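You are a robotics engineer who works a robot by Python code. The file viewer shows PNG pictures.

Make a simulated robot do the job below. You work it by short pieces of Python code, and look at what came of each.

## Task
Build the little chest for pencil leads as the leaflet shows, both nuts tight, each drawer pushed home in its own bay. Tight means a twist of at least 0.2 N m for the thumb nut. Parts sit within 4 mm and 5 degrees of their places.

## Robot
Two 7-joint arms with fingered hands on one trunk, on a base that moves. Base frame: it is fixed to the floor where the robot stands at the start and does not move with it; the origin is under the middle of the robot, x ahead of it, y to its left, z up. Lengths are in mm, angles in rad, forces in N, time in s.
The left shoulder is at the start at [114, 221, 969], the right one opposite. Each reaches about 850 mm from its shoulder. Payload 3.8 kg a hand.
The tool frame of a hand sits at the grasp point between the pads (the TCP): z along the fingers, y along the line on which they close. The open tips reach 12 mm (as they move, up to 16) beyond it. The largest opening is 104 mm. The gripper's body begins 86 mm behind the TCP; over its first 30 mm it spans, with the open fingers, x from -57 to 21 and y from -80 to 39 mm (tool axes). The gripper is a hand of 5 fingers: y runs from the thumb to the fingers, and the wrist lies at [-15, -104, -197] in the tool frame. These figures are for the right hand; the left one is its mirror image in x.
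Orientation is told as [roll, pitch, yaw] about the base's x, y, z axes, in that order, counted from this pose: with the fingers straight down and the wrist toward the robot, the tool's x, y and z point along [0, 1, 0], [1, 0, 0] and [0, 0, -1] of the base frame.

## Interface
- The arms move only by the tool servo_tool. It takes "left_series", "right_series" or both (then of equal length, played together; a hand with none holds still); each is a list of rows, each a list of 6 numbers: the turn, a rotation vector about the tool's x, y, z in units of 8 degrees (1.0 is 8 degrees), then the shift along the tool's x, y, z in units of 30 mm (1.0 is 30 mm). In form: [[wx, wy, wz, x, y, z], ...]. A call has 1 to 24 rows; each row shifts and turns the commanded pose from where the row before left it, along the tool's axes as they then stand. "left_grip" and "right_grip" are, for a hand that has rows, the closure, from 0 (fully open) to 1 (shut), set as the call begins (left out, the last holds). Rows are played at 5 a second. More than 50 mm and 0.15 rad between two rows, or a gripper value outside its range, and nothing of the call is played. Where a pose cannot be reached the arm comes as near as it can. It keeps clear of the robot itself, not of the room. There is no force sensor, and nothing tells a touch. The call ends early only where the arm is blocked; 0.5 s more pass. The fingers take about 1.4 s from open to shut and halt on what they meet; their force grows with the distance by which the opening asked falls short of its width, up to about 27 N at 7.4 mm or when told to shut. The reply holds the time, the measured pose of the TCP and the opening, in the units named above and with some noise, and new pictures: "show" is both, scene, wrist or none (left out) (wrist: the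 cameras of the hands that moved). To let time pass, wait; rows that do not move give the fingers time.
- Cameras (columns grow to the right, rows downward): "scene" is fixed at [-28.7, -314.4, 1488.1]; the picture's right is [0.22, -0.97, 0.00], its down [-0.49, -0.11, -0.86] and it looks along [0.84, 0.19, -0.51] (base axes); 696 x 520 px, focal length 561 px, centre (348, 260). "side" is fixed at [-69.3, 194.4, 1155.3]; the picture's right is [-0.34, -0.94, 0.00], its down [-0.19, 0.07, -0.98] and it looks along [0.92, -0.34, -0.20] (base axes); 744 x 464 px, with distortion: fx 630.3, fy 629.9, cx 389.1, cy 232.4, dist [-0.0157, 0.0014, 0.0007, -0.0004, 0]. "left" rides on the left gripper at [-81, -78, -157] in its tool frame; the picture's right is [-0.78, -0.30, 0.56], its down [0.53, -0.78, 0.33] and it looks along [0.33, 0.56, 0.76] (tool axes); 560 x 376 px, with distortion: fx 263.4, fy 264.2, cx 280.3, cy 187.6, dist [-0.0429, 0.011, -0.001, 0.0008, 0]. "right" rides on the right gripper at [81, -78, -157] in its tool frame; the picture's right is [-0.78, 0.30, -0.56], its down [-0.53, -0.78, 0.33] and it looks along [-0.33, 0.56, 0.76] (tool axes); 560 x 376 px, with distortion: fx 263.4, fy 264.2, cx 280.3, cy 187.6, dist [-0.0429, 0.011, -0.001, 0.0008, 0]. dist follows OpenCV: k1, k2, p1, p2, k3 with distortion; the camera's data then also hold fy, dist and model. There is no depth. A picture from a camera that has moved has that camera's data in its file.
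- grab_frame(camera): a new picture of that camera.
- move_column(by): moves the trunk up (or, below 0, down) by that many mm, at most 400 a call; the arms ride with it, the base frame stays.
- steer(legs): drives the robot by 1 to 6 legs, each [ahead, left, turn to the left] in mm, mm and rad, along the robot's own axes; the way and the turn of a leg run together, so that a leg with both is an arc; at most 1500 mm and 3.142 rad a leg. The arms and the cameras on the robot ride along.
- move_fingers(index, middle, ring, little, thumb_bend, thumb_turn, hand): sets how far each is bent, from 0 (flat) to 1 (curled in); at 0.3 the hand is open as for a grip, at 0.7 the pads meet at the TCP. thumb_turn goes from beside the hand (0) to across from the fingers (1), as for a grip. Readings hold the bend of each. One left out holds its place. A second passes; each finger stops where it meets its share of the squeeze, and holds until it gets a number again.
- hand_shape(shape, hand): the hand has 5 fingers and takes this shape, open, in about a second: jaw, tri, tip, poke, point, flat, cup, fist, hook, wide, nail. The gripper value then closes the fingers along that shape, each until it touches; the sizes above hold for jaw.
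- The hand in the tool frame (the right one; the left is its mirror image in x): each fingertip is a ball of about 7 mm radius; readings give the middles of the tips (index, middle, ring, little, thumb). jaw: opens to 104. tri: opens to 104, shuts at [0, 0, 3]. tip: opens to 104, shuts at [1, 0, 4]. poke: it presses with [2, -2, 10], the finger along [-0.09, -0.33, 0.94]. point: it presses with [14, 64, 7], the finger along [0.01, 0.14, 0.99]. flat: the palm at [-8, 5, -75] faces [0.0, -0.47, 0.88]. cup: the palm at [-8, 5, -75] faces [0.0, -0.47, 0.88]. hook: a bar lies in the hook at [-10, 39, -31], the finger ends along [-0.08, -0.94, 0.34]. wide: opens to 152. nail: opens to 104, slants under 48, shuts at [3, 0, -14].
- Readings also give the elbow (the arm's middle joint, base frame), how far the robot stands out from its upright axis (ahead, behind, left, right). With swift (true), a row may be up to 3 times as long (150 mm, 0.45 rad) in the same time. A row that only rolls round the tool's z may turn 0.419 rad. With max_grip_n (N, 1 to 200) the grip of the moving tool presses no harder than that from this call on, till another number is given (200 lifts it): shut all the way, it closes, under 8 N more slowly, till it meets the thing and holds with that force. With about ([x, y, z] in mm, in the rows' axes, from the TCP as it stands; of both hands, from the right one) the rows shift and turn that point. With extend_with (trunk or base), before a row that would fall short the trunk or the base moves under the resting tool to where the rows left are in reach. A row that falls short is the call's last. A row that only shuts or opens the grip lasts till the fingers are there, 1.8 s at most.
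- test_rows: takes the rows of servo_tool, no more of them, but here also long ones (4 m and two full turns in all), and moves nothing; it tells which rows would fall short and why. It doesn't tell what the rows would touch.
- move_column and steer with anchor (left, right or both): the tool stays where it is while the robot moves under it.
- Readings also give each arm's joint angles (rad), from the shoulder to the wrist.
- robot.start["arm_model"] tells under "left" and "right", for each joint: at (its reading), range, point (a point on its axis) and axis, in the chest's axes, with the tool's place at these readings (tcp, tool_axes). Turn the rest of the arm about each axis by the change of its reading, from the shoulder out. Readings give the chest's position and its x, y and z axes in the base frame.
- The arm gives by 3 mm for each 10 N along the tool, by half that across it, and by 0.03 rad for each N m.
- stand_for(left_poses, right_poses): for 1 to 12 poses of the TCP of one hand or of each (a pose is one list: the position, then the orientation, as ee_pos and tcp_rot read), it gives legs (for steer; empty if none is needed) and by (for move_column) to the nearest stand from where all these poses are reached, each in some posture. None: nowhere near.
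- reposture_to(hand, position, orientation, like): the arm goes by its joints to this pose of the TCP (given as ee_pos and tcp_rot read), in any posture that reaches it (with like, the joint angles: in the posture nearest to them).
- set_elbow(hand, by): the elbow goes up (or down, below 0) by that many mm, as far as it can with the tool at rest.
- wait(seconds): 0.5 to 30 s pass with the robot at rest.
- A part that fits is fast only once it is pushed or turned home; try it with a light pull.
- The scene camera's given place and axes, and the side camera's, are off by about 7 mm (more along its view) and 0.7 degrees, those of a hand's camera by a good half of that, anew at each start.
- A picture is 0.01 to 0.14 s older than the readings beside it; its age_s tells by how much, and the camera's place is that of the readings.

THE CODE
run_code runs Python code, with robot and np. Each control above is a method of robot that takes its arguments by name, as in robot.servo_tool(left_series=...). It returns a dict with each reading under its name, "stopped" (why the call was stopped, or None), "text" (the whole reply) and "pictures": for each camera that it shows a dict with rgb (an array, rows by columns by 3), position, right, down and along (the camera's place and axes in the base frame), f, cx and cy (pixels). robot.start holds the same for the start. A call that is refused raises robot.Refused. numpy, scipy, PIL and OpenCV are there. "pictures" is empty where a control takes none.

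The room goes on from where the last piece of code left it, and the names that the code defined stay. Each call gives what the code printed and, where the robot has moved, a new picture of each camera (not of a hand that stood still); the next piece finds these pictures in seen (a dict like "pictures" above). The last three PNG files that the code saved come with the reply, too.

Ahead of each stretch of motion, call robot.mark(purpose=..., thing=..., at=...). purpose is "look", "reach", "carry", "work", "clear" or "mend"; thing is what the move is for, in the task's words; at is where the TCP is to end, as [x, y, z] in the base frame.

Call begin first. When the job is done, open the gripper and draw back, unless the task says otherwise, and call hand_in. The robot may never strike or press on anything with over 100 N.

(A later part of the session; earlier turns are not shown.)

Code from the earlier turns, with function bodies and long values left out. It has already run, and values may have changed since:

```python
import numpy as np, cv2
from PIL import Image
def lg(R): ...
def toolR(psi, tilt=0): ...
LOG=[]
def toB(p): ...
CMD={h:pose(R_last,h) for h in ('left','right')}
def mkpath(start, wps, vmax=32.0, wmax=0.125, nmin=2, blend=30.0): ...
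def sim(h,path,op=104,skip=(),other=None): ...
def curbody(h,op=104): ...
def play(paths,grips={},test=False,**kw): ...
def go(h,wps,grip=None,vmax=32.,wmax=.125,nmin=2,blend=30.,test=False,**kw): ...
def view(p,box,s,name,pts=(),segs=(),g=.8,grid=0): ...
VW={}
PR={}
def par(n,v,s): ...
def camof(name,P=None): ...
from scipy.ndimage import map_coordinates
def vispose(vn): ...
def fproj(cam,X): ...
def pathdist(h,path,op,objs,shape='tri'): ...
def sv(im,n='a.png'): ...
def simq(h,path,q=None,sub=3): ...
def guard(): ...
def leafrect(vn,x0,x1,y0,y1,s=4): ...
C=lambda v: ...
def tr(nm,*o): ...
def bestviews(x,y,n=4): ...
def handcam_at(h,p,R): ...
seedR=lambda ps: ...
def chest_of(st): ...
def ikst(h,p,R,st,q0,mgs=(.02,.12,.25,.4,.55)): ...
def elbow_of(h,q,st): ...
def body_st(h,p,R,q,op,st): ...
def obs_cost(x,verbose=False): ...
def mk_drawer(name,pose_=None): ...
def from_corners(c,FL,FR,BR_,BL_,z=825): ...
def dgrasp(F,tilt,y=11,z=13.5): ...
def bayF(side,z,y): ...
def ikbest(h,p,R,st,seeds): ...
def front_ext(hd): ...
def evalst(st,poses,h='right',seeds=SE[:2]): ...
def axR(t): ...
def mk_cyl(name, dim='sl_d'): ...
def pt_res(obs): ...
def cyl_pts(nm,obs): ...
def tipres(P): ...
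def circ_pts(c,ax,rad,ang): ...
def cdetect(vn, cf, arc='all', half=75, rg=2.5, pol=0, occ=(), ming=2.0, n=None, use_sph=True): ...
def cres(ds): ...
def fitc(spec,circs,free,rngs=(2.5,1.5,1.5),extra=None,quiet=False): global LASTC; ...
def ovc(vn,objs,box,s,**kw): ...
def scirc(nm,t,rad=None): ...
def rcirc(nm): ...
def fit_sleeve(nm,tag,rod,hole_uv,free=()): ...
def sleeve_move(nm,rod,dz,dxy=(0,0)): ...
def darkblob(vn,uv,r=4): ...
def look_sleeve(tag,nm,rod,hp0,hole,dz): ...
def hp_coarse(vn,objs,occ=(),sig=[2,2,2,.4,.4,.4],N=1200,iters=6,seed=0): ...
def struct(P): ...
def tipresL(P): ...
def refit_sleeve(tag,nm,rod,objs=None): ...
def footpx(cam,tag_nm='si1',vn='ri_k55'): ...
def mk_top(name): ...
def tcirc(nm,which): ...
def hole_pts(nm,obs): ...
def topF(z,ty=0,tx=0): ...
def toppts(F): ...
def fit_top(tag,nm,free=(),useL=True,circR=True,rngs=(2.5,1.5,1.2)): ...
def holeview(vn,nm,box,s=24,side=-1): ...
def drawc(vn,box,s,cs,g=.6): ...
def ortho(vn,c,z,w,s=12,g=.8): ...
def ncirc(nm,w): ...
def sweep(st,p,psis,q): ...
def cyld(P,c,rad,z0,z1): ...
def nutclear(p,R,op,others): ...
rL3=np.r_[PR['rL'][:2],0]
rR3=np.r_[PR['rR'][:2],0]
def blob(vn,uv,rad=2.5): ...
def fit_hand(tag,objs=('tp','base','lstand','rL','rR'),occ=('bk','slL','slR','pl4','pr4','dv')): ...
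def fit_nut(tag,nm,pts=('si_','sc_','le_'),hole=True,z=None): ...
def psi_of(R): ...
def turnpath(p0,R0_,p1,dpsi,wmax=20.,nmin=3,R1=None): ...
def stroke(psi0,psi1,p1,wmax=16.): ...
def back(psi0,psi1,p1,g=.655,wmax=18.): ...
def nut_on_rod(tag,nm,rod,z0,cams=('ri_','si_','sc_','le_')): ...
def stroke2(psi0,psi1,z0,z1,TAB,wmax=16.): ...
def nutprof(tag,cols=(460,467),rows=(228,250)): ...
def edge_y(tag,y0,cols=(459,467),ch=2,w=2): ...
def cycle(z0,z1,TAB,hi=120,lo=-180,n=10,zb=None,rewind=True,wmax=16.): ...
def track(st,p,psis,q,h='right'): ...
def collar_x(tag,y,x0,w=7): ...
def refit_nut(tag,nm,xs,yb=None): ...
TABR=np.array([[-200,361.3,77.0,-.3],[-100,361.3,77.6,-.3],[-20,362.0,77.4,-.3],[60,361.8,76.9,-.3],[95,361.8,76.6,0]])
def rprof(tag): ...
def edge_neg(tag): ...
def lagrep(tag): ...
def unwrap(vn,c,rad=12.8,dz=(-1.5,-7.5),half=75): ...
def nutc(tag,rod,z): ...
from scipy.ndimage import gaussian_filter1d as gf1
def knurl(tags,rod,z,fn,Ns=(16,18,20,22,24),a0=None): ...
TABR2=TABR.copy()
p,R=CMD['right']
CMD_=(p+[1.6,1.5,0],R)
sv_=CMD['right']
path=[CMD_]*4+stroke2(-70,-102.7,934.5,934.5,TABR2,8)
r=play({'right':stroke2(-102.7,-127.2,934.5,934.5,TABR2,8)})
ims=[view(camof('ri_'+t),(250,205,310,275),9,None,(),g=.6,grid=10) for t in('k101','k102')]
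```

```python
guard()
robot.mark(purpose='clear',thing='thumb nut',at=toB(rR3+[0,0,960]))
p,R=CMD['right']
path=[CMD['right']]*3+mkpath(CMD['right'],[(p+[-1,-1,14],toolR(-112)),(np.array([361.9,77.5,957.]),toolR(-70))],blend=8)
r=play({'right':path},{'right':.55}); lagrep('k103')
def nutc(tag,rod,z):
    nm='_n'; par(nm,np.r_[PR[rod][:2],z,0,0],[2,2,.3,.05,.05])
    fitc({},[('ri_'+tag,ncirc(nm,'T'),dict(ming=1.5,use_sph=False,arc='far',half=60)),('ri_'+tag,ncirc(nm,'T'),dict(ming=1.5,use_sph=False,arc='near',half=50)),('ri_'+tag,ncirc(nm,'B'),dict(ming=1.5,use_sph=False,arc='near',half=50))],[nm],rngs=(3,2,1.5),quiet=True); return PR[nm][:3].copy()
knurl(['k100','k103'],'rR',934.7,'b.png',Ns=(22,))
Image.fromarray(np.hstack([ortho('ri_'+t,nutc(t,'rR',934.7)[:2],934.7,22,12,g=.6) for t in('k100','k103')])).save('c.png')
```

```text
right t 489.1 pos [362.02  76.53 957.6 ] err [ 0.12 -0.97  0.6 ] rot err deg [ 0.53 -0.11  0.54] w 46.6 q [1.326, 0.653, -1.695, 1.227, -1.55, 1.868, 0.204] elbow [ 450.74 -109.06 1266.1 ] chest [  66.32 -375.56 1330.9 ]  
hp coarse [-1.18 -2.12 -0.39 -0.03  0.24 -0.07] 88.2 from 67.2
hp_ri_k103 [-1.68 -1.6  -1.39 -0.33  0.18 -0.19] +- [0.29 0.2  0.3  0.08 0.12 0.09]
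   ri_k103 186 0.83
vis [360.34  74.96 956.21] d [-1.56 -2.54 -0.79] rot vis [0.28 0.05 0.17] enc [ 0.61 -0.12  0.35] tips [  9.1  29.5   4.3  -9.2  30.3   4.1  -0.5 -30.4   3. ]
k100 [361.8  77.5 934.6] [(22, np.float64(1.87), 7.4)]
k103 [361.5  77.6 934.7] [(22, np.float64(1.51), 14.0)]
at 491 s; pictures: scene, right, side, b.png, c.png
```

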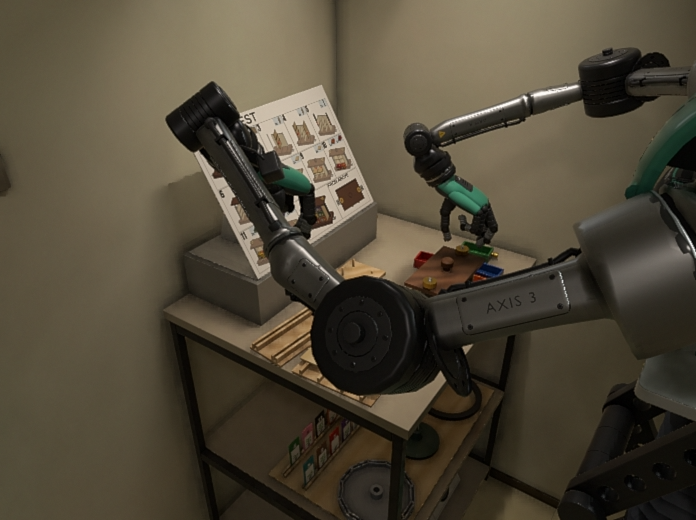

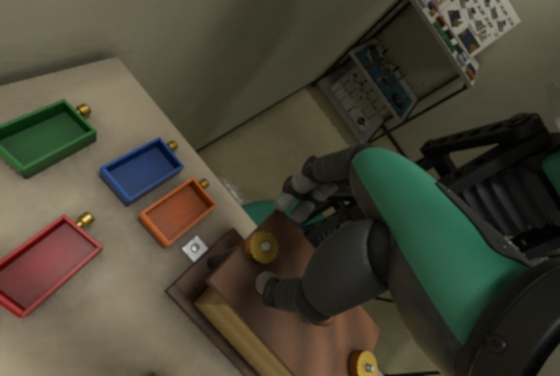

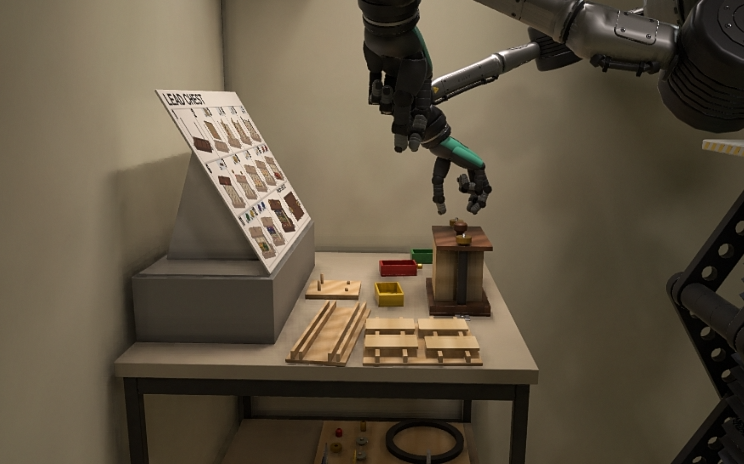

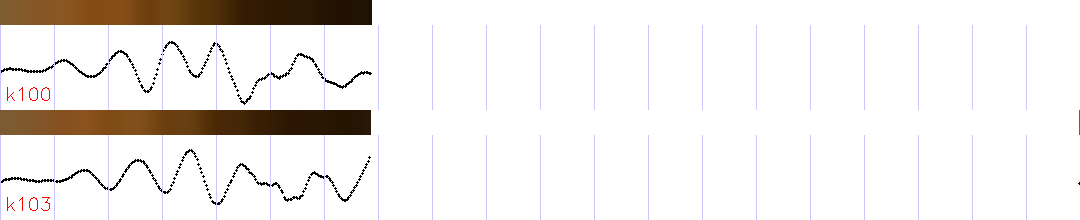

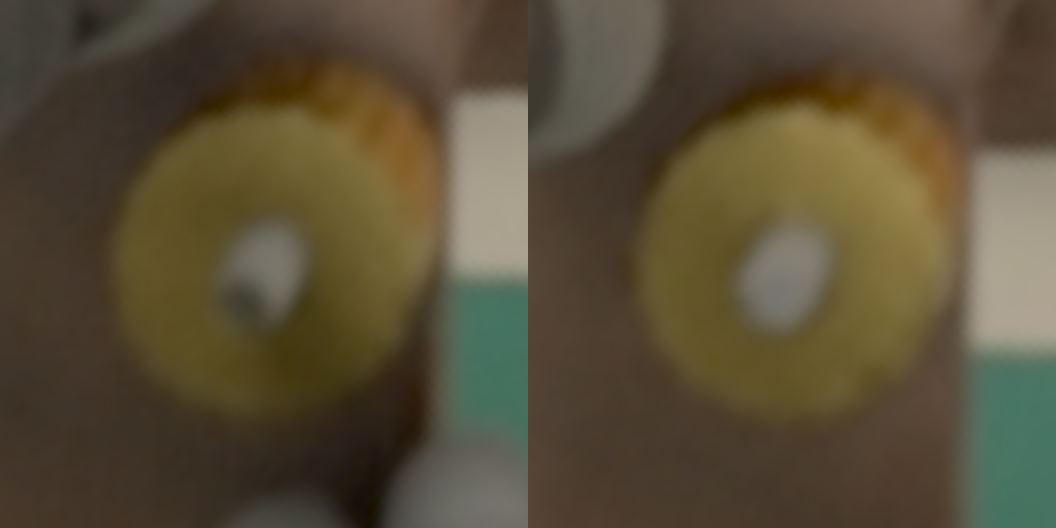

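```python
guard()
robot.mark(purpose='work',thing='thumb nut',at=toB(rR3+[0,0,934.5]))
TABR3=TABR.copy(); TABR3[:,1]+=1.0; TABR3[:,2]+=1.6
pa=np.array([363.2,79.0,934.3])
r=go('right',[(pa+[0,0,16],toolR(-30)),(pa,toolR(-12))],blend=6,wmax=.14,grip=.62)
r=play({'right':[CMD['right']]*3+stroke2(-12,-45,934.4,934.4,TABR3,7)},{'right':1.0},max_grip_n=200); print(np.array(r['right_fingertips'])[[0,1,4]].ravel()); lagrep('k104')
r=play({'right':stroke2(-45,-69.5,934.4,934.4,TABR3,7)}); print(np.array(r['right_fingertips'])[[0,1,4]].ravel()); lagrep('k105')
def nutc(tag,rod,z,fh=30):
    nm='_n'; par(nm,np.r_[PR[rod][:2],z,0,0],[2,2,.3,.05,.05])
    fitc({},[('ri_'+tag,ncirc(nm,'T'),dict(ming=1.5,use_sph=False,arc='far',half=fh)),('ri_'+tag,ncirc(nm,'T'),dict(ming=1.5,use_sph=False,arc='near',half=40)),('ri_'+tag,ncirc(nm,'B'),dict(ming=1.5,use_sph=False,arc='near',half=40))],[nm],rngs=(3,2,1.5),quiet=True); return PR[nm][:3].copy()
knurl(['k99','k103','k104','k105'],'rR',934.7,'b.png',Ns=(22,))
Image.fromarray(np.hstack([ortho('ri_'+t,PR['rR'][:2],934.7,20,9,g=.6) for t in('k103','k104','k105')])).save('c.png')
```

```text
right t 492.8 pos [364.84  80.14 935.1 ] err [1.64 1.14 0.8 ] rot err deg [0.6  0.05 0.76] w 39.6 q [1.407, 0.726, -1.913, 1.611, -2.019, 1.703, -0.421] elbow [ 470.66 -119.22 1279.2 ] chest [  66.52 -375.8  1330.9 ]  
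right t 496.0 pos [364.37  81.68 934.7 ] err [1.29 2.62 0.6 ] rot err deg [ 0.61 -0.2   1.16] w 15.1 q [1.33, 0.642, -1.778, 1.34, -1.768, 1.815, -0.094] elbow [ 453.3  -110.77 1262.6 ] chest [  65.89 -374.12 1330.4 ]  
[ 10.9   9.8   3.5  -9.   16.5   3.2  -5.2 -15.    1.4]
hp coarse [-0.79 -0.48  1.56  0.26 -0.09  0.07] 79.0 from 63.0
hp_ri_k104 [-0.67 -0.4   1.82  0.17 -0.03 -0.04] +- [0.2  0.16 0.34 0.07 0.1  0.1 ]
   ri_k104 167 0.46
vis [363.16  78.83 937.39] d [ 0.08 -0.23  3.29] rot vis [ 0.75 -0.25  1.35] enc [ 0.58 -0.22  1.38] tips [  9.2  11.7   3.3  -7.7  16.9   4.   -1.3 -15.8   1.7]
right t 498.9 pos [369.06  74.57 934.4 ] err [ 6.19 -4.55  0.3 ] rot err deg [ 0.22 -0.59  0.5 ] w 7.4 q [1.276, 0.628, -1.684, 1.173, -1.593, 1.85, 0.173] elbow [ 447.44 -107.09 1251.8 ] chest [  68.   -376.32 1331.7 ]  
[  9.2   6.9   3.1 -15.    8.    2.9  12.4   3.4  -4.5]
hp coarse [-1.63 -2.95 -0.57 -0.19  0.21  0.03] 71.4 from 38.1
hp_ri_k105 [-1.66 -2.72 -1.65 -0.42  0.46 -0.07] +- [0.14 0.16 0.28 0.07 0.08 0.08]
   ri_k105 188 0.74
vis [367.11  68.61 934.05] d [  4.24 -10.52  -0.05] rot vis [-0.35 -0.15  0.4 ] enc [ 0.07 -0.61  0.47] tips [  8.7   7.5   5.4 -10.1   6.9   4.8  11.9   3.6  -2. ]
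k99 [361.7  77.5 934.6] [(22, np.float64(3.2), 5.8)]
k103 [361.3  77.7 934.7] [(22, np.float64(1.55), 12.8)]
k104 [362.3  76.8 934.7] [(22, np.float64(4.42), 13.2)]
k105 [361.8  77.8 934.7] [(22, np.float64(3.18), 3.2)]
at 500 s; pictures: scene, right, side, b.png, c.png
```

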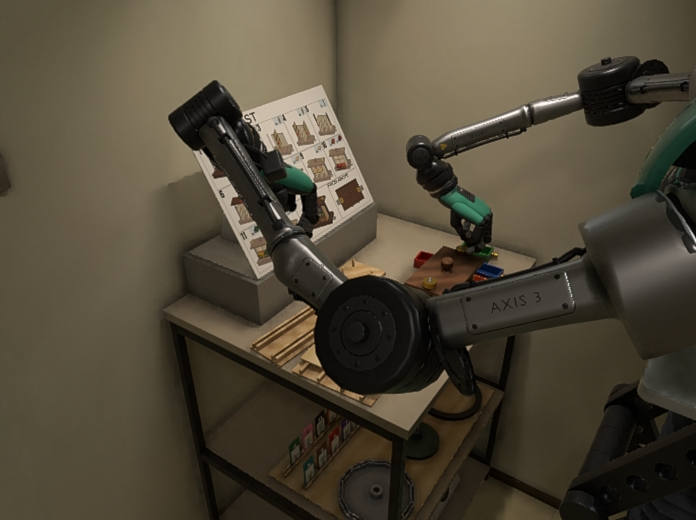

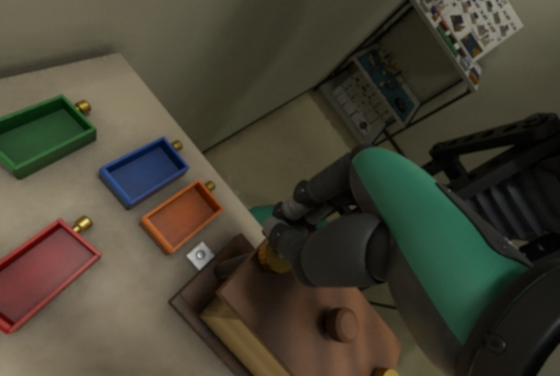

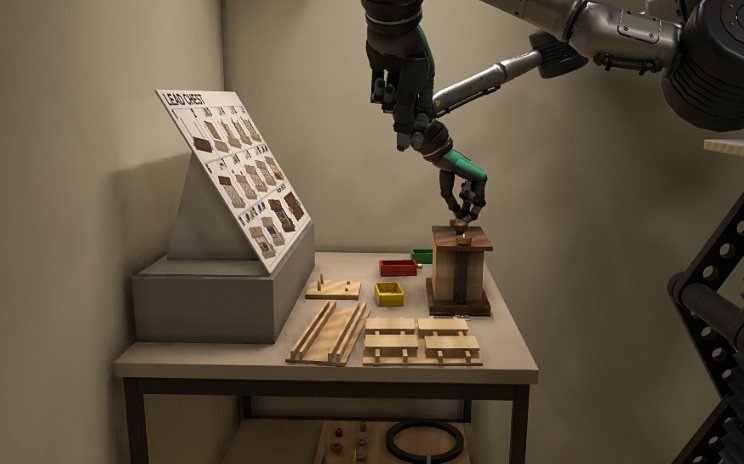

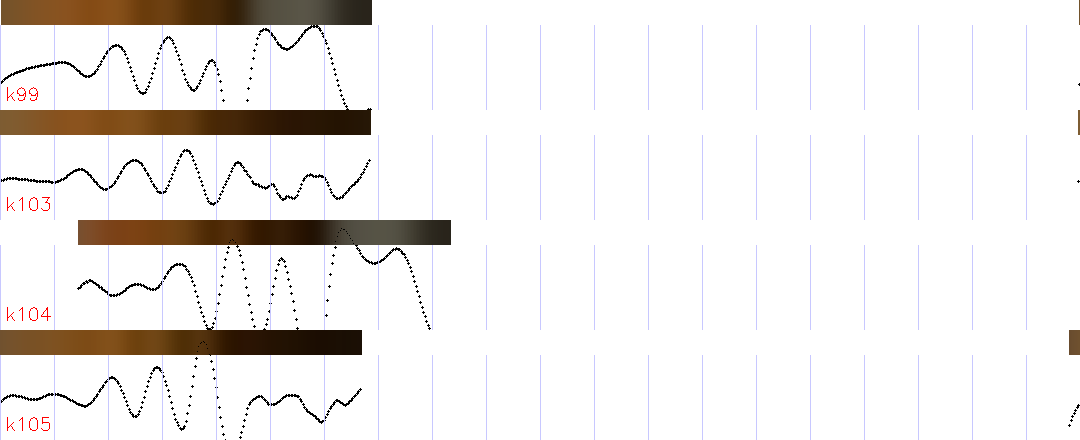

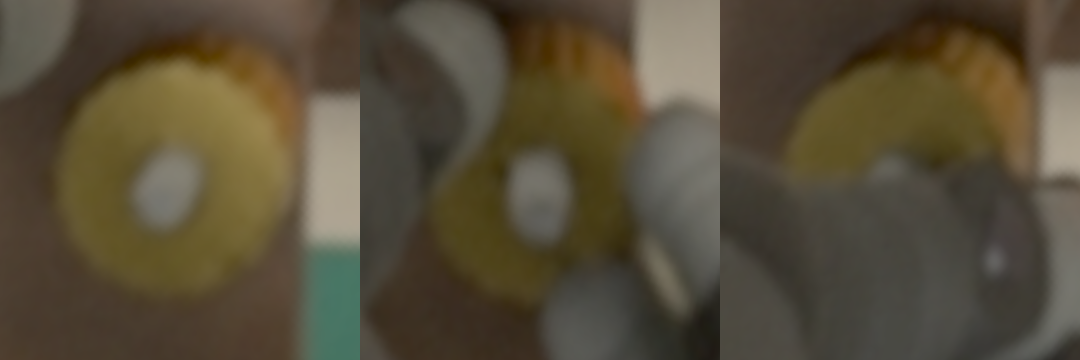

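```python
guard()
robot.mark(purpose='clear',thing='thumb nut',at=toB(rR3+[0,0,957]))
p,R=CMD['right']
r=play({'right':[CMD['right'],(p+[0,0,2],R)]+mkpath((p+[0,0,2],R),[(np.array([361.9,77.5,957.]),toolR(-70))],vmax=10)},{'right':.55}); lagrep('k106')
knurl(['k100','k103','k105','k106'],'rR',934.7,'b.png',Ns=(22,))
tags=['k94','k95','k96','k97','k98','k103','k106']
a=np.hstack([view(camof('si_'+t),(446,214,460,230),11,None,(),g=.7,grid=100) for t in tags]); b=np.hstack([view(camof('sc_'+t),(455,240,469,258),11,None,(),g=.6,grid=100) for t in tags])
Image.fromarray(np.vstack([a,b])).save('a.png')
Image.fromarray(np.hstack([view(camof('ri_'+t),(235,220,290,275),10,None,(),g=.6,grid=10) for t in('k103','k106')])).save('c.png')
```

```text
right t 503.0 pos [361.82  77.95 958.1 ] err [-0.08  0.45  1.1 ] rot err deg [ 0.6  -0.14  0.66] w 48.1 q [1.309, 0.649, -1.663, 1.223, -1.573, 1.883, 0.202] elbow [ 449.96 -111.27 1264.6 ] chest [  66.17 -375.72 1332.2 ]  
hp coarse [-1.73 -2.08 -1.04 -0.43  0.12 -0.23] 87.5 from 55.5
hp_ri_k106 [-1.64 -2.18 -1.45 -0.35  0.22 -0.17] +- [0.27 0.19 0.29 0.08 0.11 0.09]
   ri_k106 188 0.82
vis [360.1   75.78 956.49] d [-1.8  -1.72 -0.51] rot vis [0.25 0.08 0.49] enc [ 0.6  -0.14  0.66] tips [  9.6  30.6   4.3  -8.   30.6   4.7  -0.2 -30.    2.5]
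k100 [361.6  77.7 934.7] [(22, np.float64(1.9), 6.1)]
k103 [361.3  77.7 934.7] [(22, np.float64(1.55), 12.8)]
k105 [361.8  77.8 934.7] [(22, np.float64(3.18), 3.2)]
k106 [361.5  77.7 934.7] [(22, np.float64(1.52), 3.2)]
at 505 s; pictures: scene, right, side, b.png, a.png, c.png
```

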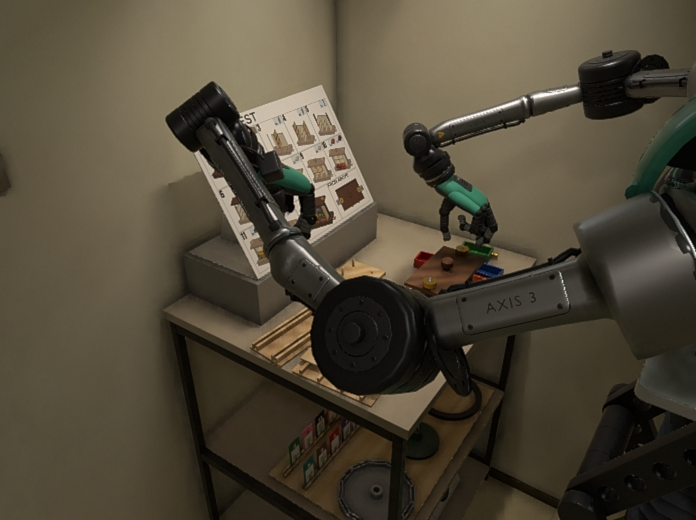

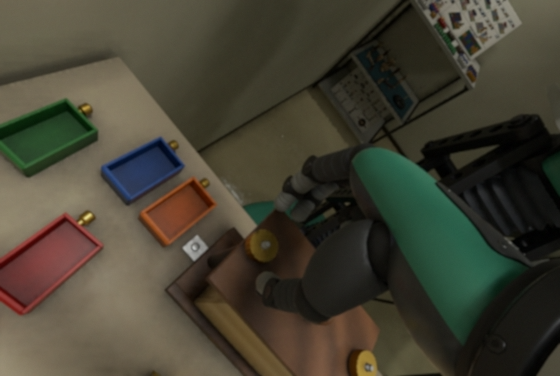

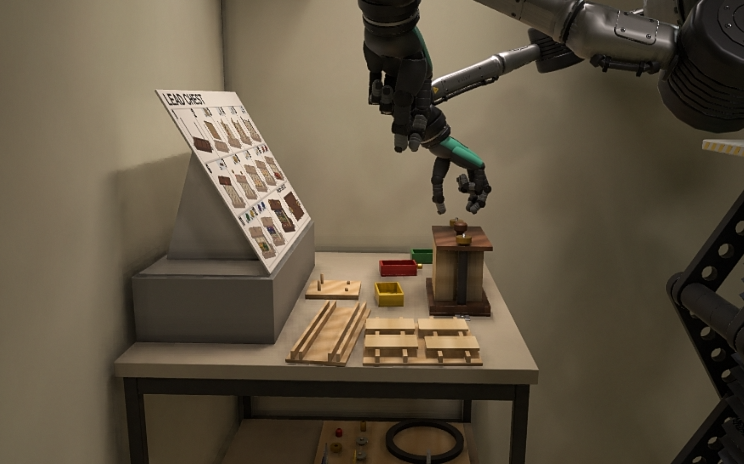

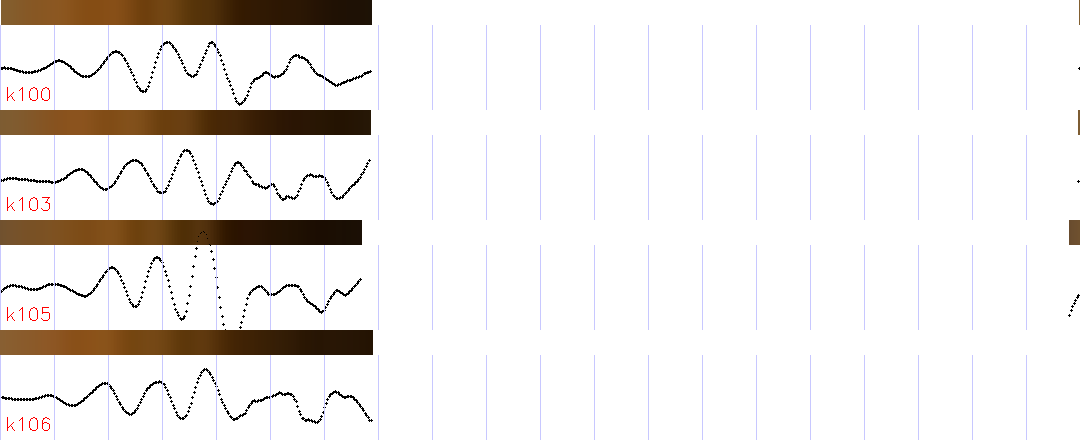

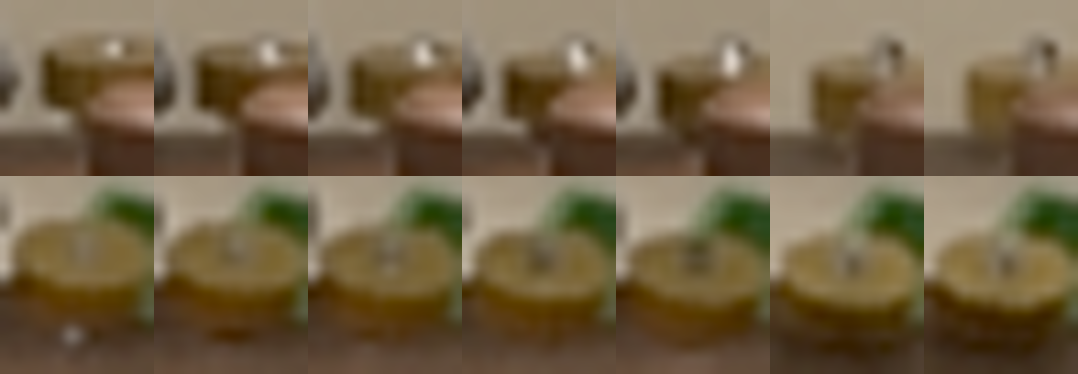

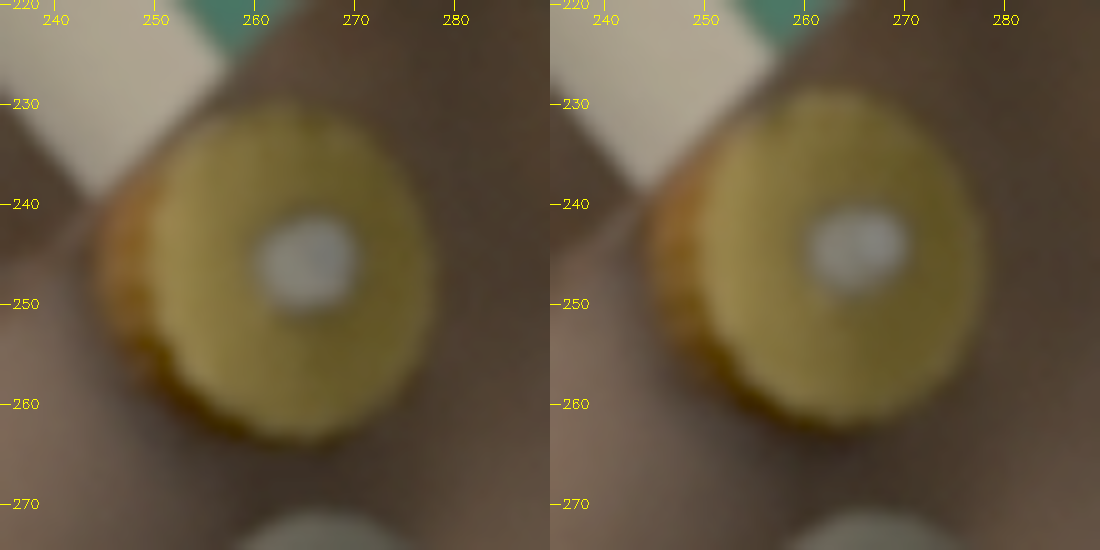

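```python
guard()
def lin(tag,c): return (VW[c+tag]['pic']['rgb'].astype(float)/255)
def edge_prof(tag,c,rod,z0,arc=25,near=True,ch=None,w=2.2):
    # z at which the rim's edge lies, from the gradient centroid along z
    cam=camof(c+tag); P0=np.r_[PR[rod][:2],0]; d=cam['position']-P0; az=np.degrees(np.arctan2(d[1],d[0]))+(0 if near else 180)
    an=np.radians(np.linspace(az-arc[0],az+arc[1],15) if np.ndim(arc) else np.linspace(az-arc,az+arc,15)); zs=np.arange(z0-6,z0+6,.1)
    X=P0+np.stack([np.c_[12.8*np.cos(an),12.8*np.sin(an),np.full(15,z)] for z in zs]); uv=fproj(cam,X.reshape(-1,3)).reshape(len(zs),15,2)
    im=lin(tag,c); im=im.mean(2) if ch is None else im[...,ch]; pr=map_coordinates(im,[uv[...,1],uv[...,0]],order=3).mean(1); g=np.gradient(pr); zc=z0
    for _ in range(5):
        ww=np.exp(-.5*((zs-zc)/w)**2); gg=np.maximum(g,0)*ww; zc=(gg*zs).sum()/gg.sum()
    return round(float(zc),2)
print('R scene',[(t,edge_prof(t,'sc_','rR',z,ch=1)) for t,z in zip(['k94','k95','k96','k97','k98','k100','k103','k106'],[938,937,936,936,935,935,935,935])])
print('L scene',[(t,edge_prof(t,'sc_','rL',z,ch=1)) for t,z in zip(['k76','k78','k80','k81','k82','k86','k88','k94','k98','k106'],[938,938,936,936,935,935,935,935,935,935])])
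print('L side',[(t,edge_prof(t,'si_','rL',z,arc=(15,25),ch=2)) for t,z in zip(['k76','k78','k79','k80','k81','k82','k86','k88','k94','k98','k106'],[938,938,937,936,936,935,935,935,935,935,935])])
print('L left',[(t,edge_prof(t,'le_','rL',z,ch=1)) for t,z in zip(['k76','k78','k80','k81','k82','k86'],[938,938,936,936,935,935])])
for l in LOG[-75:]:
    t=np.array(l['right_fingertips']); print(l['t'],t[0,:2],t[1,:2],t[4,:2],end=' | ')
```

```text
R scene [('k94', 938.17), ('k95', 937.59), ('k96', 936.44), ('k97', 935.91), ('k98', 935.2), ('k100', 934.69), ('k103', 934.63), ('k106', 934.52)]
L scene [('k76', 938.64), ('k78', 937.68), ('k80', 935.88), ('k81', 935.33), ('k82', 934.13), ('k86', 934.54), ('k88', 934.56), ('k94', 934.61), ('k98', 934.61), ('k106', 934.67)]
L side [('k76', 939.43), ('k78', 938.29), ('k79', 937.63), ('k80', 936.41), ('k81', 935.68), ('k82', 935.32), ('k86', 935.94), ('k88', 936.02), ('k94', 936.33), ('k98', 936.32), ('k106', 936.28)]
L left [('k76', 939.24), ('k78', 938.13), ('k80', 936.42), ('k81', 935.56), ('k82', 934.32), ('k86', 933.8)]
395.5 [ 7.6 13.9] [-8.9 15.4] [ -0.1 -17.9] | 396.0 [ 7.6 13.9] [-8.9 15.4] [ -0.1 -17.9] | 397.3 [ 7.6 13.9] [-8.9 15.4] [ -0.6 -18.4] | 397.8 [ 7.6 13.9] [-8.9 15.4] [ -0.6 -18.4] | 398.3 [ 7.6 13.9] [-8.9 15.4] [ -0.6 -18.4] | 398.8 [ 9. 14.] [-8.9 15.4] [  0.  -17.4] | 400.4 [ 9. 14.] [-8.9 15.4] [ -0.8 -17.2] | 400.9 [ 9. 14.] [-8.9 15.4] [ -0.8 -17.2] | 401.4 [ 9. 14.] [-8.9 15.4] [ -0.8 -17.2] | 401.9 [ 9. 14.] [-10.3  15.3] [  1.5 -18. ] | 405.7 [ 9. 14.] [-9.4 14.1] [  1.5 -18. ] | 406.2 [ 9. 14.] [-9.4 14.1] [  1.5 -18. ] | 406.7 [ 9. 14.] [-9.4 14.1] [  1.5 -18. ] | 407.2 [ 9. 14.] [-9.4 14.1] [  1.5 -18. ] | 409.9 [ 8.2 12.5] [-9.4 14.1] [ -1.3 -18.1] | 410.4 [ 8.2 12.5] [-9.3 15.5] [ -0.6 -18.1] |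 410.9 [ 8.2 12.5] [-9.3 15.5] [ -0.6 -18.1] | 411.4 [ 7.7 13.7] [-9.3 15.5] [ -0.3 -17.6] | 416.9 [ 9.6 25.7] [-9.3 24.6] [  0.  -26.5] | 417.4 [ 9.6 25.7] [-9.3 24.6] [  0.  -26.5] | 417.9 [ 9.6 25.7] [-9.3 24.6] [  0.  -26.5] | 418.4 [ 9.6 25.7] [-9.3 24.6] [  0.  -26.5] | 423.8 [ 8.1 12.7] [-8.5 14.3] [ -0.4 -18.5] | 429.2 [ 8.6 25. ] [-8.6 23.8] [ -0.3 -25.6] | 429.7 [ 8.6 25. ] [-8.6 23.8] [ -0.3 -25.6] | 430.2 [ 8.6 25. ] [-8.6 23.8] [ -0.3 -25.6] | 430.8 [ 8.6 25. ] [-8.6 23.8] [ -0.3 -25.6] | 436.1 [ 7.9 13.8] [-9.1 15.6] [ -1.3 -17.6] | 441.6 [ 8.8 25.2] [-8.7 24.2] [ -0.5 -25.1] | 442.1 [ 8.8 25.2] [-8.7 24.2] [ -0.5 -25.1] | 442.6 [ 8.8 25.2] [-8.7 24.2] [ -0.5 -25.1] | 443.1 [ 8.8 25.2] [-8.7 24.2] [ -0.5 -25.1] | 448.8 [ 8.9 12.8] [-9.1 16.5] [ -2.9 -17. ] | 454.1 [ 9.3 25. ] [-8.5 24.9] [  0.  -25.5] | 454.6 [ 9.3 25. ] [-8.5 24.9] [  0.  -25.5] | 455.1 [ 9.3 25. ] [-8.5 24.9] [  0.  -25.5] | 455.6 [ 9.3 25. ] [-8.5 24.9] [  0.  -25.5] | 461.2 [ 9.2 16.4] [-8.6 14.5] [ -0.2 -16.4] | 466.5 [ 8.  25.1] [-8.2 25.5] [ -0.3 -26.1] | 467.0 [ 8.  25.1] [-8.2 25.5] [ -0.3 -26.1] | 467.5 [ 8.  25.1] [-8.2 25.5] [ -0.3 -26.1] | 468.0 [ 8.  25.1] [-8.2 25.5] [ -0.3 -26.1] | 473.5 [ 7.7 12.5] [-8.7 16. ] [ -2.7 -15.9] | 474.1 [ 7.7 13.9] [-8.7 16. ] [ -2.4 -16.1] | 474.6 [ 7.7 13.9] [-9.2 14.9] [ -1.4 -15.8] | 475.1 [ 7.7 13.9] [-9.2 14.9] [ -1.4 -15.8] | 476.6 [ 8.3 28.1] [-8.7 27.3] [  0.5 -28.8] | 477.1 [ 8.3 28.1] [-8.7 27.3] [  0.5 -28.8] | 477.6 [ 8.3 28.1] [-8.7 27.3] [  0.5 -28.8] | 478.1 [ 8.3 28.1] [-8.7 27.3] [  0.5 -28.8] | 480.6 [ 8.6 10.7] [-12.2  15.4] [  0.8 -15. ] | 481.1 [ 8.6 10.7] [-13.9  16.9] [  0.8 -15. ] | 481.6 [ 8.6 10.7] [-13.9  16.9] [ -0.6 -15.4] | 482.1 [ 8.6 10.7] [-7.6 15.5] [  0.2 -15.6] | 483.6 [11.4  8.1] [-16.4  12.4] [ -4.3 -15.3]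 | 484.1 [11.4  8.5] [-13.6  14. ] [ -3.1 -14.9] | 484.6 [ 5.7 12.2] [-8.8 17.2] [ -3.9 -16.5] | 485.1 [10.7 11.3] [-6.3 16.6] [ -1.8 -16.6] | 489.1 [ 9.1 29.5] [-9.2 30.3] [ -0.5 -30.4] | 489.6 [ 9.1 29.5] [-9.2 30.3] [ -0.5 -30.4] | 490.1 [ 9.1 29.5] [-9.2 30.3] [ -0.5 -30.4] | 490.6 [ 9.1 29.5] [-9.2 30.3] [ -0.5 -30.4] | 492.8 [ 8.1 26.1] [-9.4 26.6] [  0.4 -27. ] | 496.0 [10.9  9.8] [-9.  16.5] [ -5.2 -15. ] | 496.5 [ 9.2 11.7] [-7. 17.] [ -2.  -16.3] | 497.0 [ 9.2 11.7] [-7. 17.] [ -2.  -16.3] | 497.5 [ 9.2 11.7] [-7.7 16.9] [ -1.3 -15.8] | 498.9 [9.2 6.9] [-15.   8.] [12.4  3.4] | 499.4 [13.4  5.6] [-8.2  8.4] [12.5  1.6] | 499.9 [8.3 7.6] [-9.1  6.1] [11.9  3.6] | 500.4 [8.7 7.5] [-10.1   6.9] [11.9  3.6] | 503.0 [ 9.6 30.6] [-8.  30.6] [ -0.2 -30. ] | 503.5 [ 9.6 30.6] [-8.  30.6] [ -0.2 -30. ] | 504.0 [ 9.6 30.6] [-8.  30.6] [ -0.2 -30. ] | 504.5 [ 9.6 30.6] [-8.  30.6] [ -0.2 -30. ] |
at 505 s; pictures: none, as the robot has not moved
```

```python
guard()
def kphase(tag,rod,z=934.6,rng=None):
    c=nutc(tag,rod,z); an,im=unwrap('ri_'+tag,c,half=62); y=np.log(im[...,:2].mean((0,2))+5); y=y-gf1(y,14); an=an%360
    m=(an>rng[0])&(an<rng[1]); w=np.hanning(m.sum()); f=(y[m]*w*np.exp(-22j*np.radians(an[m]))).sum()/w.sum(); return round(abs(f)*100,2),round(float(-np.degrees(np.angle(f))/22%(360/22)),1),c.round(1)
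print([kphase(t,'rR',rng=(35,80)) for t in('k99','k100','k103','k104','k105','k106')])
TABR4=np.array([[-80,363.9,78.7,0],[-25,363.0,78.0,0]])
robot.mark(purpose='work',thing='thumb nut',at=toB(rR3+[0,0,933]))
pa=np.array([363.0,78.0,933.2])
r=go('right',[(pa+[0,0,16],toolR(-38)),(pa,toolR(-27))],blend=6,wmax=.14,grip=.62)
r=play({'right':[CMD['right']]*3+stroke2(-27,-52,933.2,933.2,TABR4,6)},{'right':1.0},max_grip_n=20); print(np.array(r['right_fingertips'])[[0,1,4]].ravel()); lagrep('k107'); print(kphase('k107','rR',rng=(45,85)))
if r['right_gripper_width']>12:
    r=play({'right':stroke2(-52,-58,933.2,933.2,TABR4,6)}); print(np.array(r['right_fingertips'])[[0,1,4]].ravel()); lagrep('k108'); print(kphase('k108','rR',rng=(45,85)))
knurl(['k106','k107','k108'],'rR',934.7,'b.png',Ns=(22,))
Image.fromarray(np.hstack([view(camof('ri_'+t),(250,205,310,275),9,None,(),g=.6,grid=10) for t in('k107','k108')])).save('c.png')
```

```text
[(np.float64(2.93), 6.8, array([361.7,  77.5, 934.5])), (np.float64(2.44), 6.6, array([361.6,  77.6, 934.6])), (np.float64(2.6), 12.8, array([361.3,  77.7, 934.6])), (np.float64(2.04), 10.9, array([362.4,  76.7, 934.6])), (np.float64(4.28), 2.9, array([361.8,  77.8, 934.6])), (np.float64(2.53), 3.2, array([361.5,  77.7, 934.6]))]
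right t 506.2 pos [363.72  79.41 934.6 ] err [0.72 1.41 1.4 ] rot err deg [0.46 0.15 0.75] w 38.1 q [1.372, 0.682, -1.857, 1.489, -1.892, 1.761, -0.269] elbow [ 461.79 -115.49 1272.5 ] chest [  66.14 -375.63 1332.5 ]  
right t 509.1 pos [365.91  80.12 934.1 ] err [2.47 1.78 0.9 ] rot err deg [ 0.66 -0.28  1.11] w 14.0 q [1.318, 0.632, -1.761, 1.285, -1.712, 1.822, -0.021] elbow [ 447.3  -108.42 1260.4 ] chest [  65.01 -373.48 1330.6 ]  
[  9.5  12.9   5.3  -9.   15.8   3.9  -5.8 -15.1   3.5]
hp coarse [-1.84 -0.87  1.61  0.2  -0.02  0.  ] 78.7 from 46.2
hp_ri_k107 [-1.73 -0.92  1.49  0.17 -0.03 -0.04] +- [0.18 0.17 0.36 0.08 0.1  0.1 ]
   ri_k107 173 0.5
vis [363.95  79.25 935.49] d [0.51 0.91 2.29] rot vis [ 0.77 -0.3   1.19] enc [ 0.61 -0.27  1.22] tips [  8.9  13.    2.8  -9.   15.8   3.9  -2.6 -15.5   2.7]
(np.float64(5.02), 5.8, array([362.4,  77. , 934.6]))
right t 511.7 pos [370.87  74.29 932.5 ] err [ 7.33 -4.13 -0.7 ] rot err deg [ 0.45 -0.6   0.35] w 10.0 q [1.3, 0.632, -1.738, 1.244, -1.67, 1.833, 0.051] elbow [ 444.52 -110.42 1255.7 ] chest [  67.16 -377.8  1331.2 ]  
[ 7.7  9.6  2.5 -7.8 10.3  2.1 12.9  3.2 -2.9]
hp coarse [-1.24 -1.48  1.83  0.26  0.11 -0.06] 71.4 from 43.1
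hp_ri_k108 [-1.17 -1.61  1.93  0.15  0.07 -0.17] +- [0.23 0.16 0.38 0.07 0.11 0.1 ]
   ri_k108 167 0.68
vis [368.85  73.89 934.03] d [ 5.31 -4.53  0.83] rot vis [ 0.42 -0.57  0.24] enc [ 0.27 -0.64  0.41] tips [ 6.8 10.7  3.8 -9.4  9.7  3.2 13.8  3.8 -3.3]
(np.float64(3.75), 4.4, array([361.9,  77.2, 934.6]))
k106 [361.5  77.7 934.7] [(22, np.float64(1.52), 3.2)]
k107 [362.4  77.  934.7] [(22, np.float64(5.29), 6.2)]
k108 [361.9  77.3 934.7] [(22, np.float64(3.34), 4.1)]
at 513 s; pictures: scene, right, side, b.png, c.png
```

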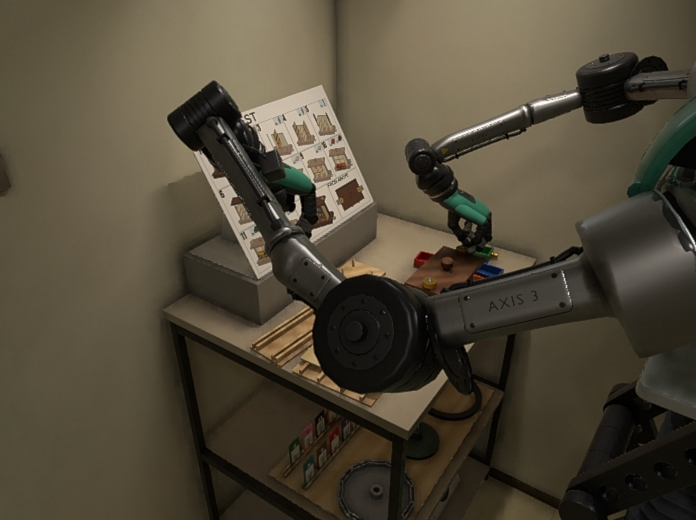

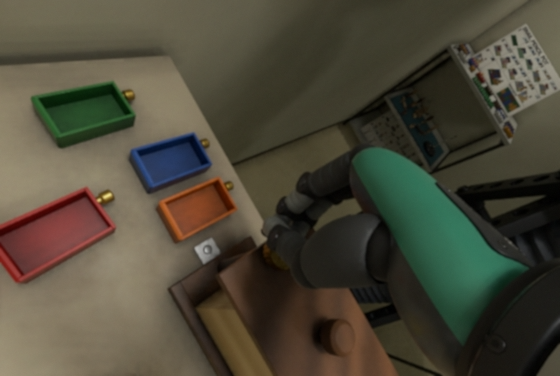

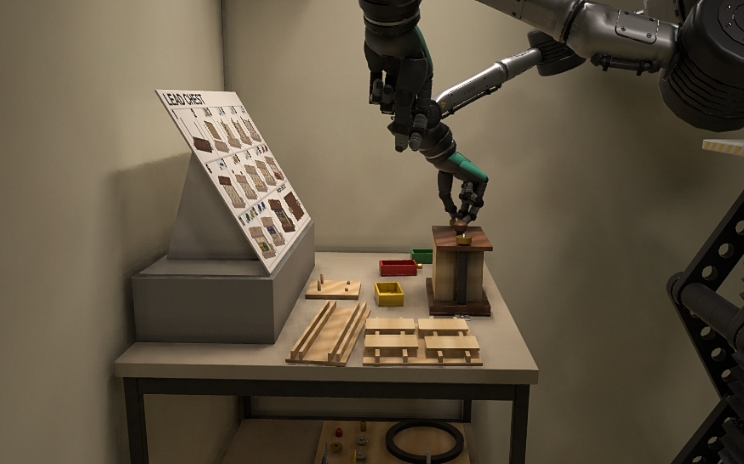

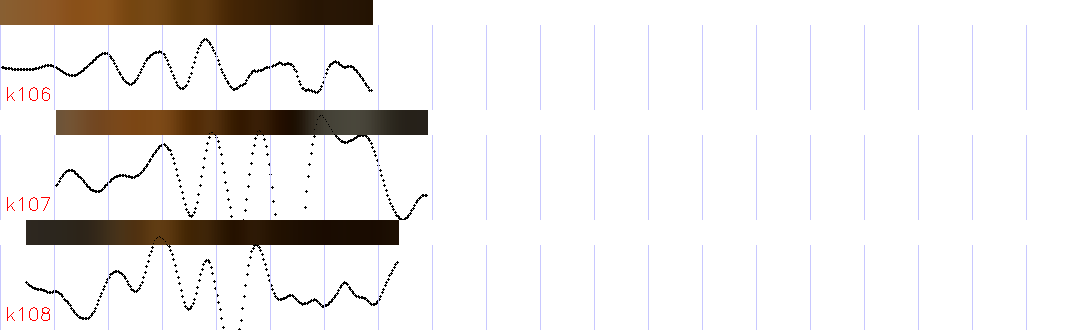

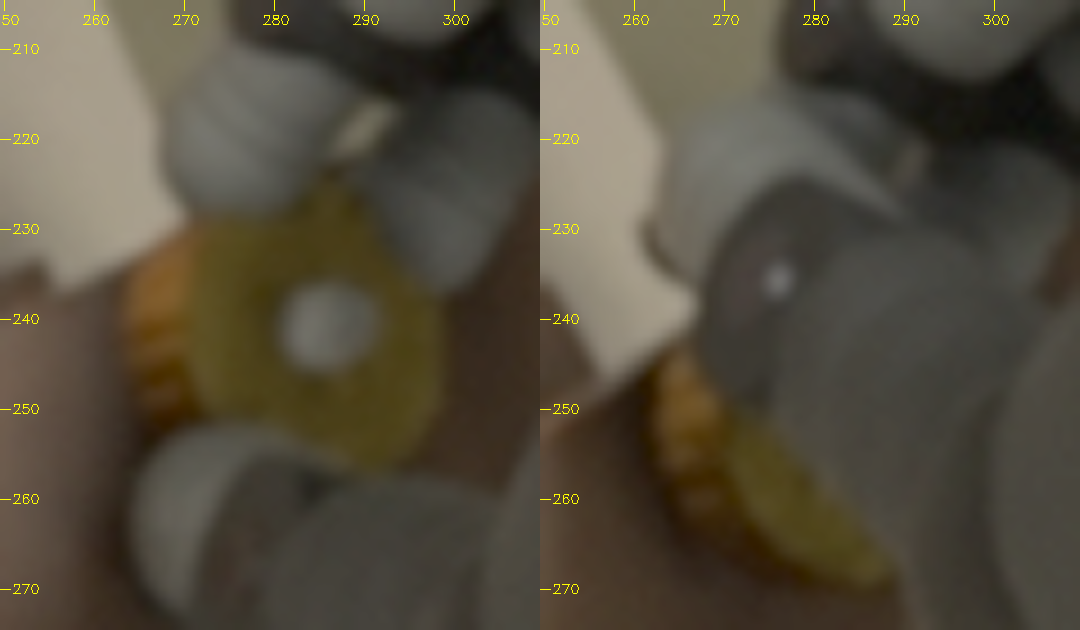

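```python
guard()
robot.mark(purpose='clear',thing='thumb nut',at=toB(rR3+[0,0,965]))
p,R=CMD['right']; pa=np.array([222.0,79.6,933.0])
path=[CMD['right'],(p+[0,0,2],R)]+mkpath((p+[0,0,2],R),[(p+[0,0,40],toolR(-45)),(pa+[0,0,42],toolR(28)),(pa+[0,0,20],toolR(35))],blend=14)
print(pathdist('right',path[4:],46,['tp']),sim('right',path[4:],46,other=curbody('left'))); t=play({'right':path},test=True)
if 'every row' in t['text']:
    r=play({'right':path},{'right':.6}); lagrep('k109')
    print(kphase('k109','rL',rng=(120,165)),[kphase(t,'rL',rng=(120,165)) for t in('k84','k85')])
```

```text
{'tp': (20.4, 12), 'chest': (-2.0, 12)} ({'rodL': 16, 'rodR': 23, 'chest': -2, 'other': 69}, np.float64(0.0), array([ 1.49,  0.53, -2.01,  1.84, -2.26,  1.6 , -0.74]))
every row is in reach
right fingertips at the last pose, as now bent (base frame): [[848.0, -265.0, 951.0], [852.0, -280.0, 951.0], [841.0, -300.0, 1020.0], [844.0, -312.0, 1025.0], [840.0, -261.0, 957.0]]
right t 518.2 pos [224.05  77.79 953.7 ] err [ 2.05 -1.81  0.7 ] rot err deg [ 0.44 -0.32  0.57] w 42.6 q [1.536, 0.529, -2.053, 1.873, -2.241, 1.58, -0.717] elbow [ 422.06  -86.89 1305.1 ] chest [  64.93 -374.69 1329.  ]  
hp coarse [-0.03 -0.14  0.17 -0.09 -0.08 -0.06] 43.0 from 42.5
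hp_ri_k109 [-0.63 -0.48  1.56 -0.03  0.01 -0.15] +- [0.18 0.14 0.34 0.06 0.08 0.05]
   ri_k109 180 0.41
vis [223.24  77.41 955.43] d [ 1.24 -2.19  2.43] rot vis [ 0.5  -0.24  0.31] enc [ 0.53 -0.26  0.46] tips [  8.9  27.8   3.9  -8.7  28.    4.    0.6 -28.9   2.6]
(np.float64(2.57), 12.8, array([221.3,  78.4, 934.7])) [(np.float64(3.33), 11.9, array([221.8,  78.9, 934.6])), (np.float64(3.29), 12.1, array([221.8,  78.7, 934.6]))]
at 520 s; pictures: scene, right, side
```

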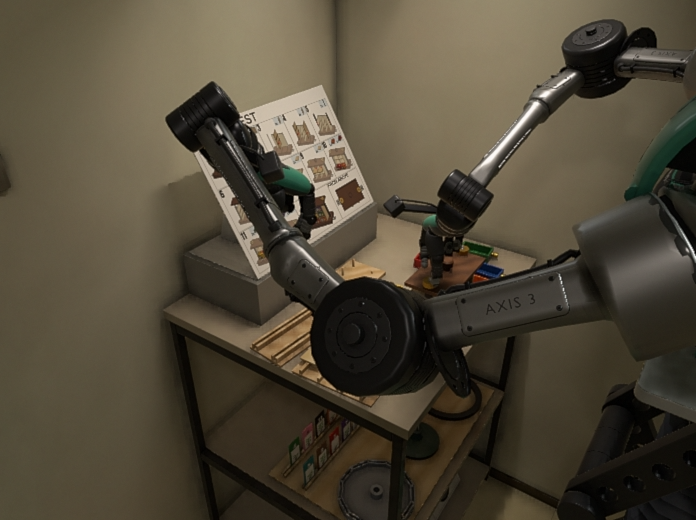

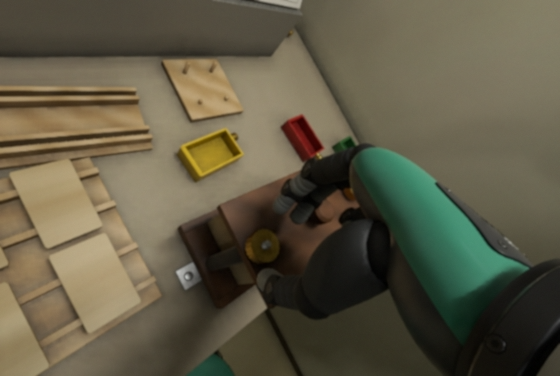

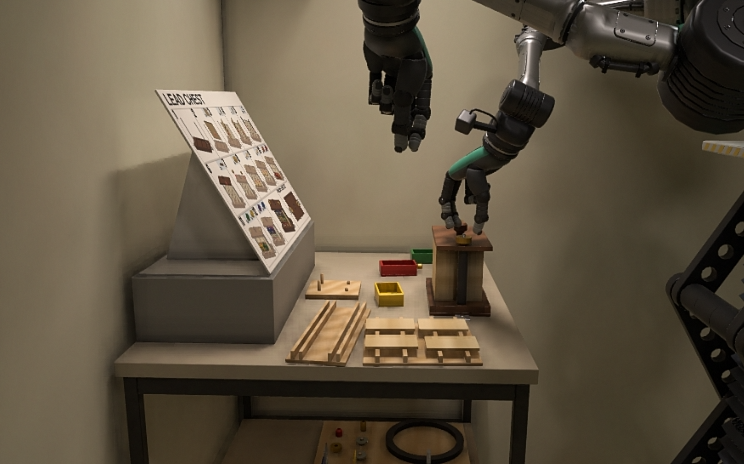

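```python
guard()
robot.mark(purpose='work',thing='thumb nut',at=toB(rL3+[0,0,933]))
pa=np.array([220.8,81.2,931.6]); TABL4=np.array([[-80,220.8,81.2,0],[40,220.8,81.2,0]])
r=go('right',[(pa,toolR(35))],nmin=4,vmax=10)
r=play({'right':[CMD['right']]*3+stroke2(35,10,931.6,931.6,TABL4,6)},{'right':1.0},max_grip_n=20); print(np.array(r['right_fingertips'])[[0,1,4]].ravel()); lagrep('k110'); print(kphase('k110','rL',rng=(115,158)),kphase('k109','rL',rng=(115,158)))
knurl(['k85','k109','k110'],'rL',934.7,'b.png',Ns=(22,))
Image.fromarray(view(camof('ri_k110'),(250,205,310,275),9,None,(),g=.6,grid=10)).save('c.png')
```

```text
right t 521.1 pos [222.43  78.68 933.8 ] err [ 1.63 -2.52  2.2 ] rot err deg [ 0.53 -0.26  0.46] w 42.6 q [1.496, 0.499, -2.07, 1.824, -2.267, 1.553, -0.702] elbow [ 417.02  -82.27 1290.8 ] chest [  64.65 -374.79 1329.1 ]  
right t 524.3 pos [221.59  81.78 932.4 ] err [0.79 0.58 0.8 ] rot err deg [ 0.63 -0.23  1.05] w 13.8 q [1.419, 0.415, -1.953, 1.637, -2.079, 1.714, -0.459] elbow [ 391.75  -74.63 1275.4 ] chest [  65.73 -373.96 1329.4 ]  
[  9.7  10.7   4.2  -9.1  15.9   3.9  -1.8 -17.1   2.8]
hp coarse [-0.41 -1.21  1.34  0.21  0.06 -0.11] 89.4 from 76.8
hp_ri_k110 [ 0.13 -0.77  0.51 -0.13  0.14  0.02] +- [0.17 0.23 0.3  0.09 0.07 0.09]
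   ri_k110 165 0.58
vis [221.82  81.05 933.61] d [ 1.02 -0.15  2.01] rot vis [0.45 0.19 0.66] enc [0.57 0.05 0.65] tips [  9.3  10.6   4.4  -9.8  16.5   4.2  -1.8 -17.1   2.8]
(np.float64(3.41), 11.4, array([221.3,  78.5, 934.6])) (np.float64(2.71), 12.1, array([221.3,  78.4, 934.7]))
k85 [221.7  78.8 934.7] [(22, np.float64(1.76), 11.3)]
k109 [221.3  78.4 934.8] [(22, np.float64(1.23), 12.6)]
k110 [221.3  78.5 934.7] [(22, np.float64(3.58), 10.8)]
at 526 s; pictures: scene, right, side, b.png, c.png
```

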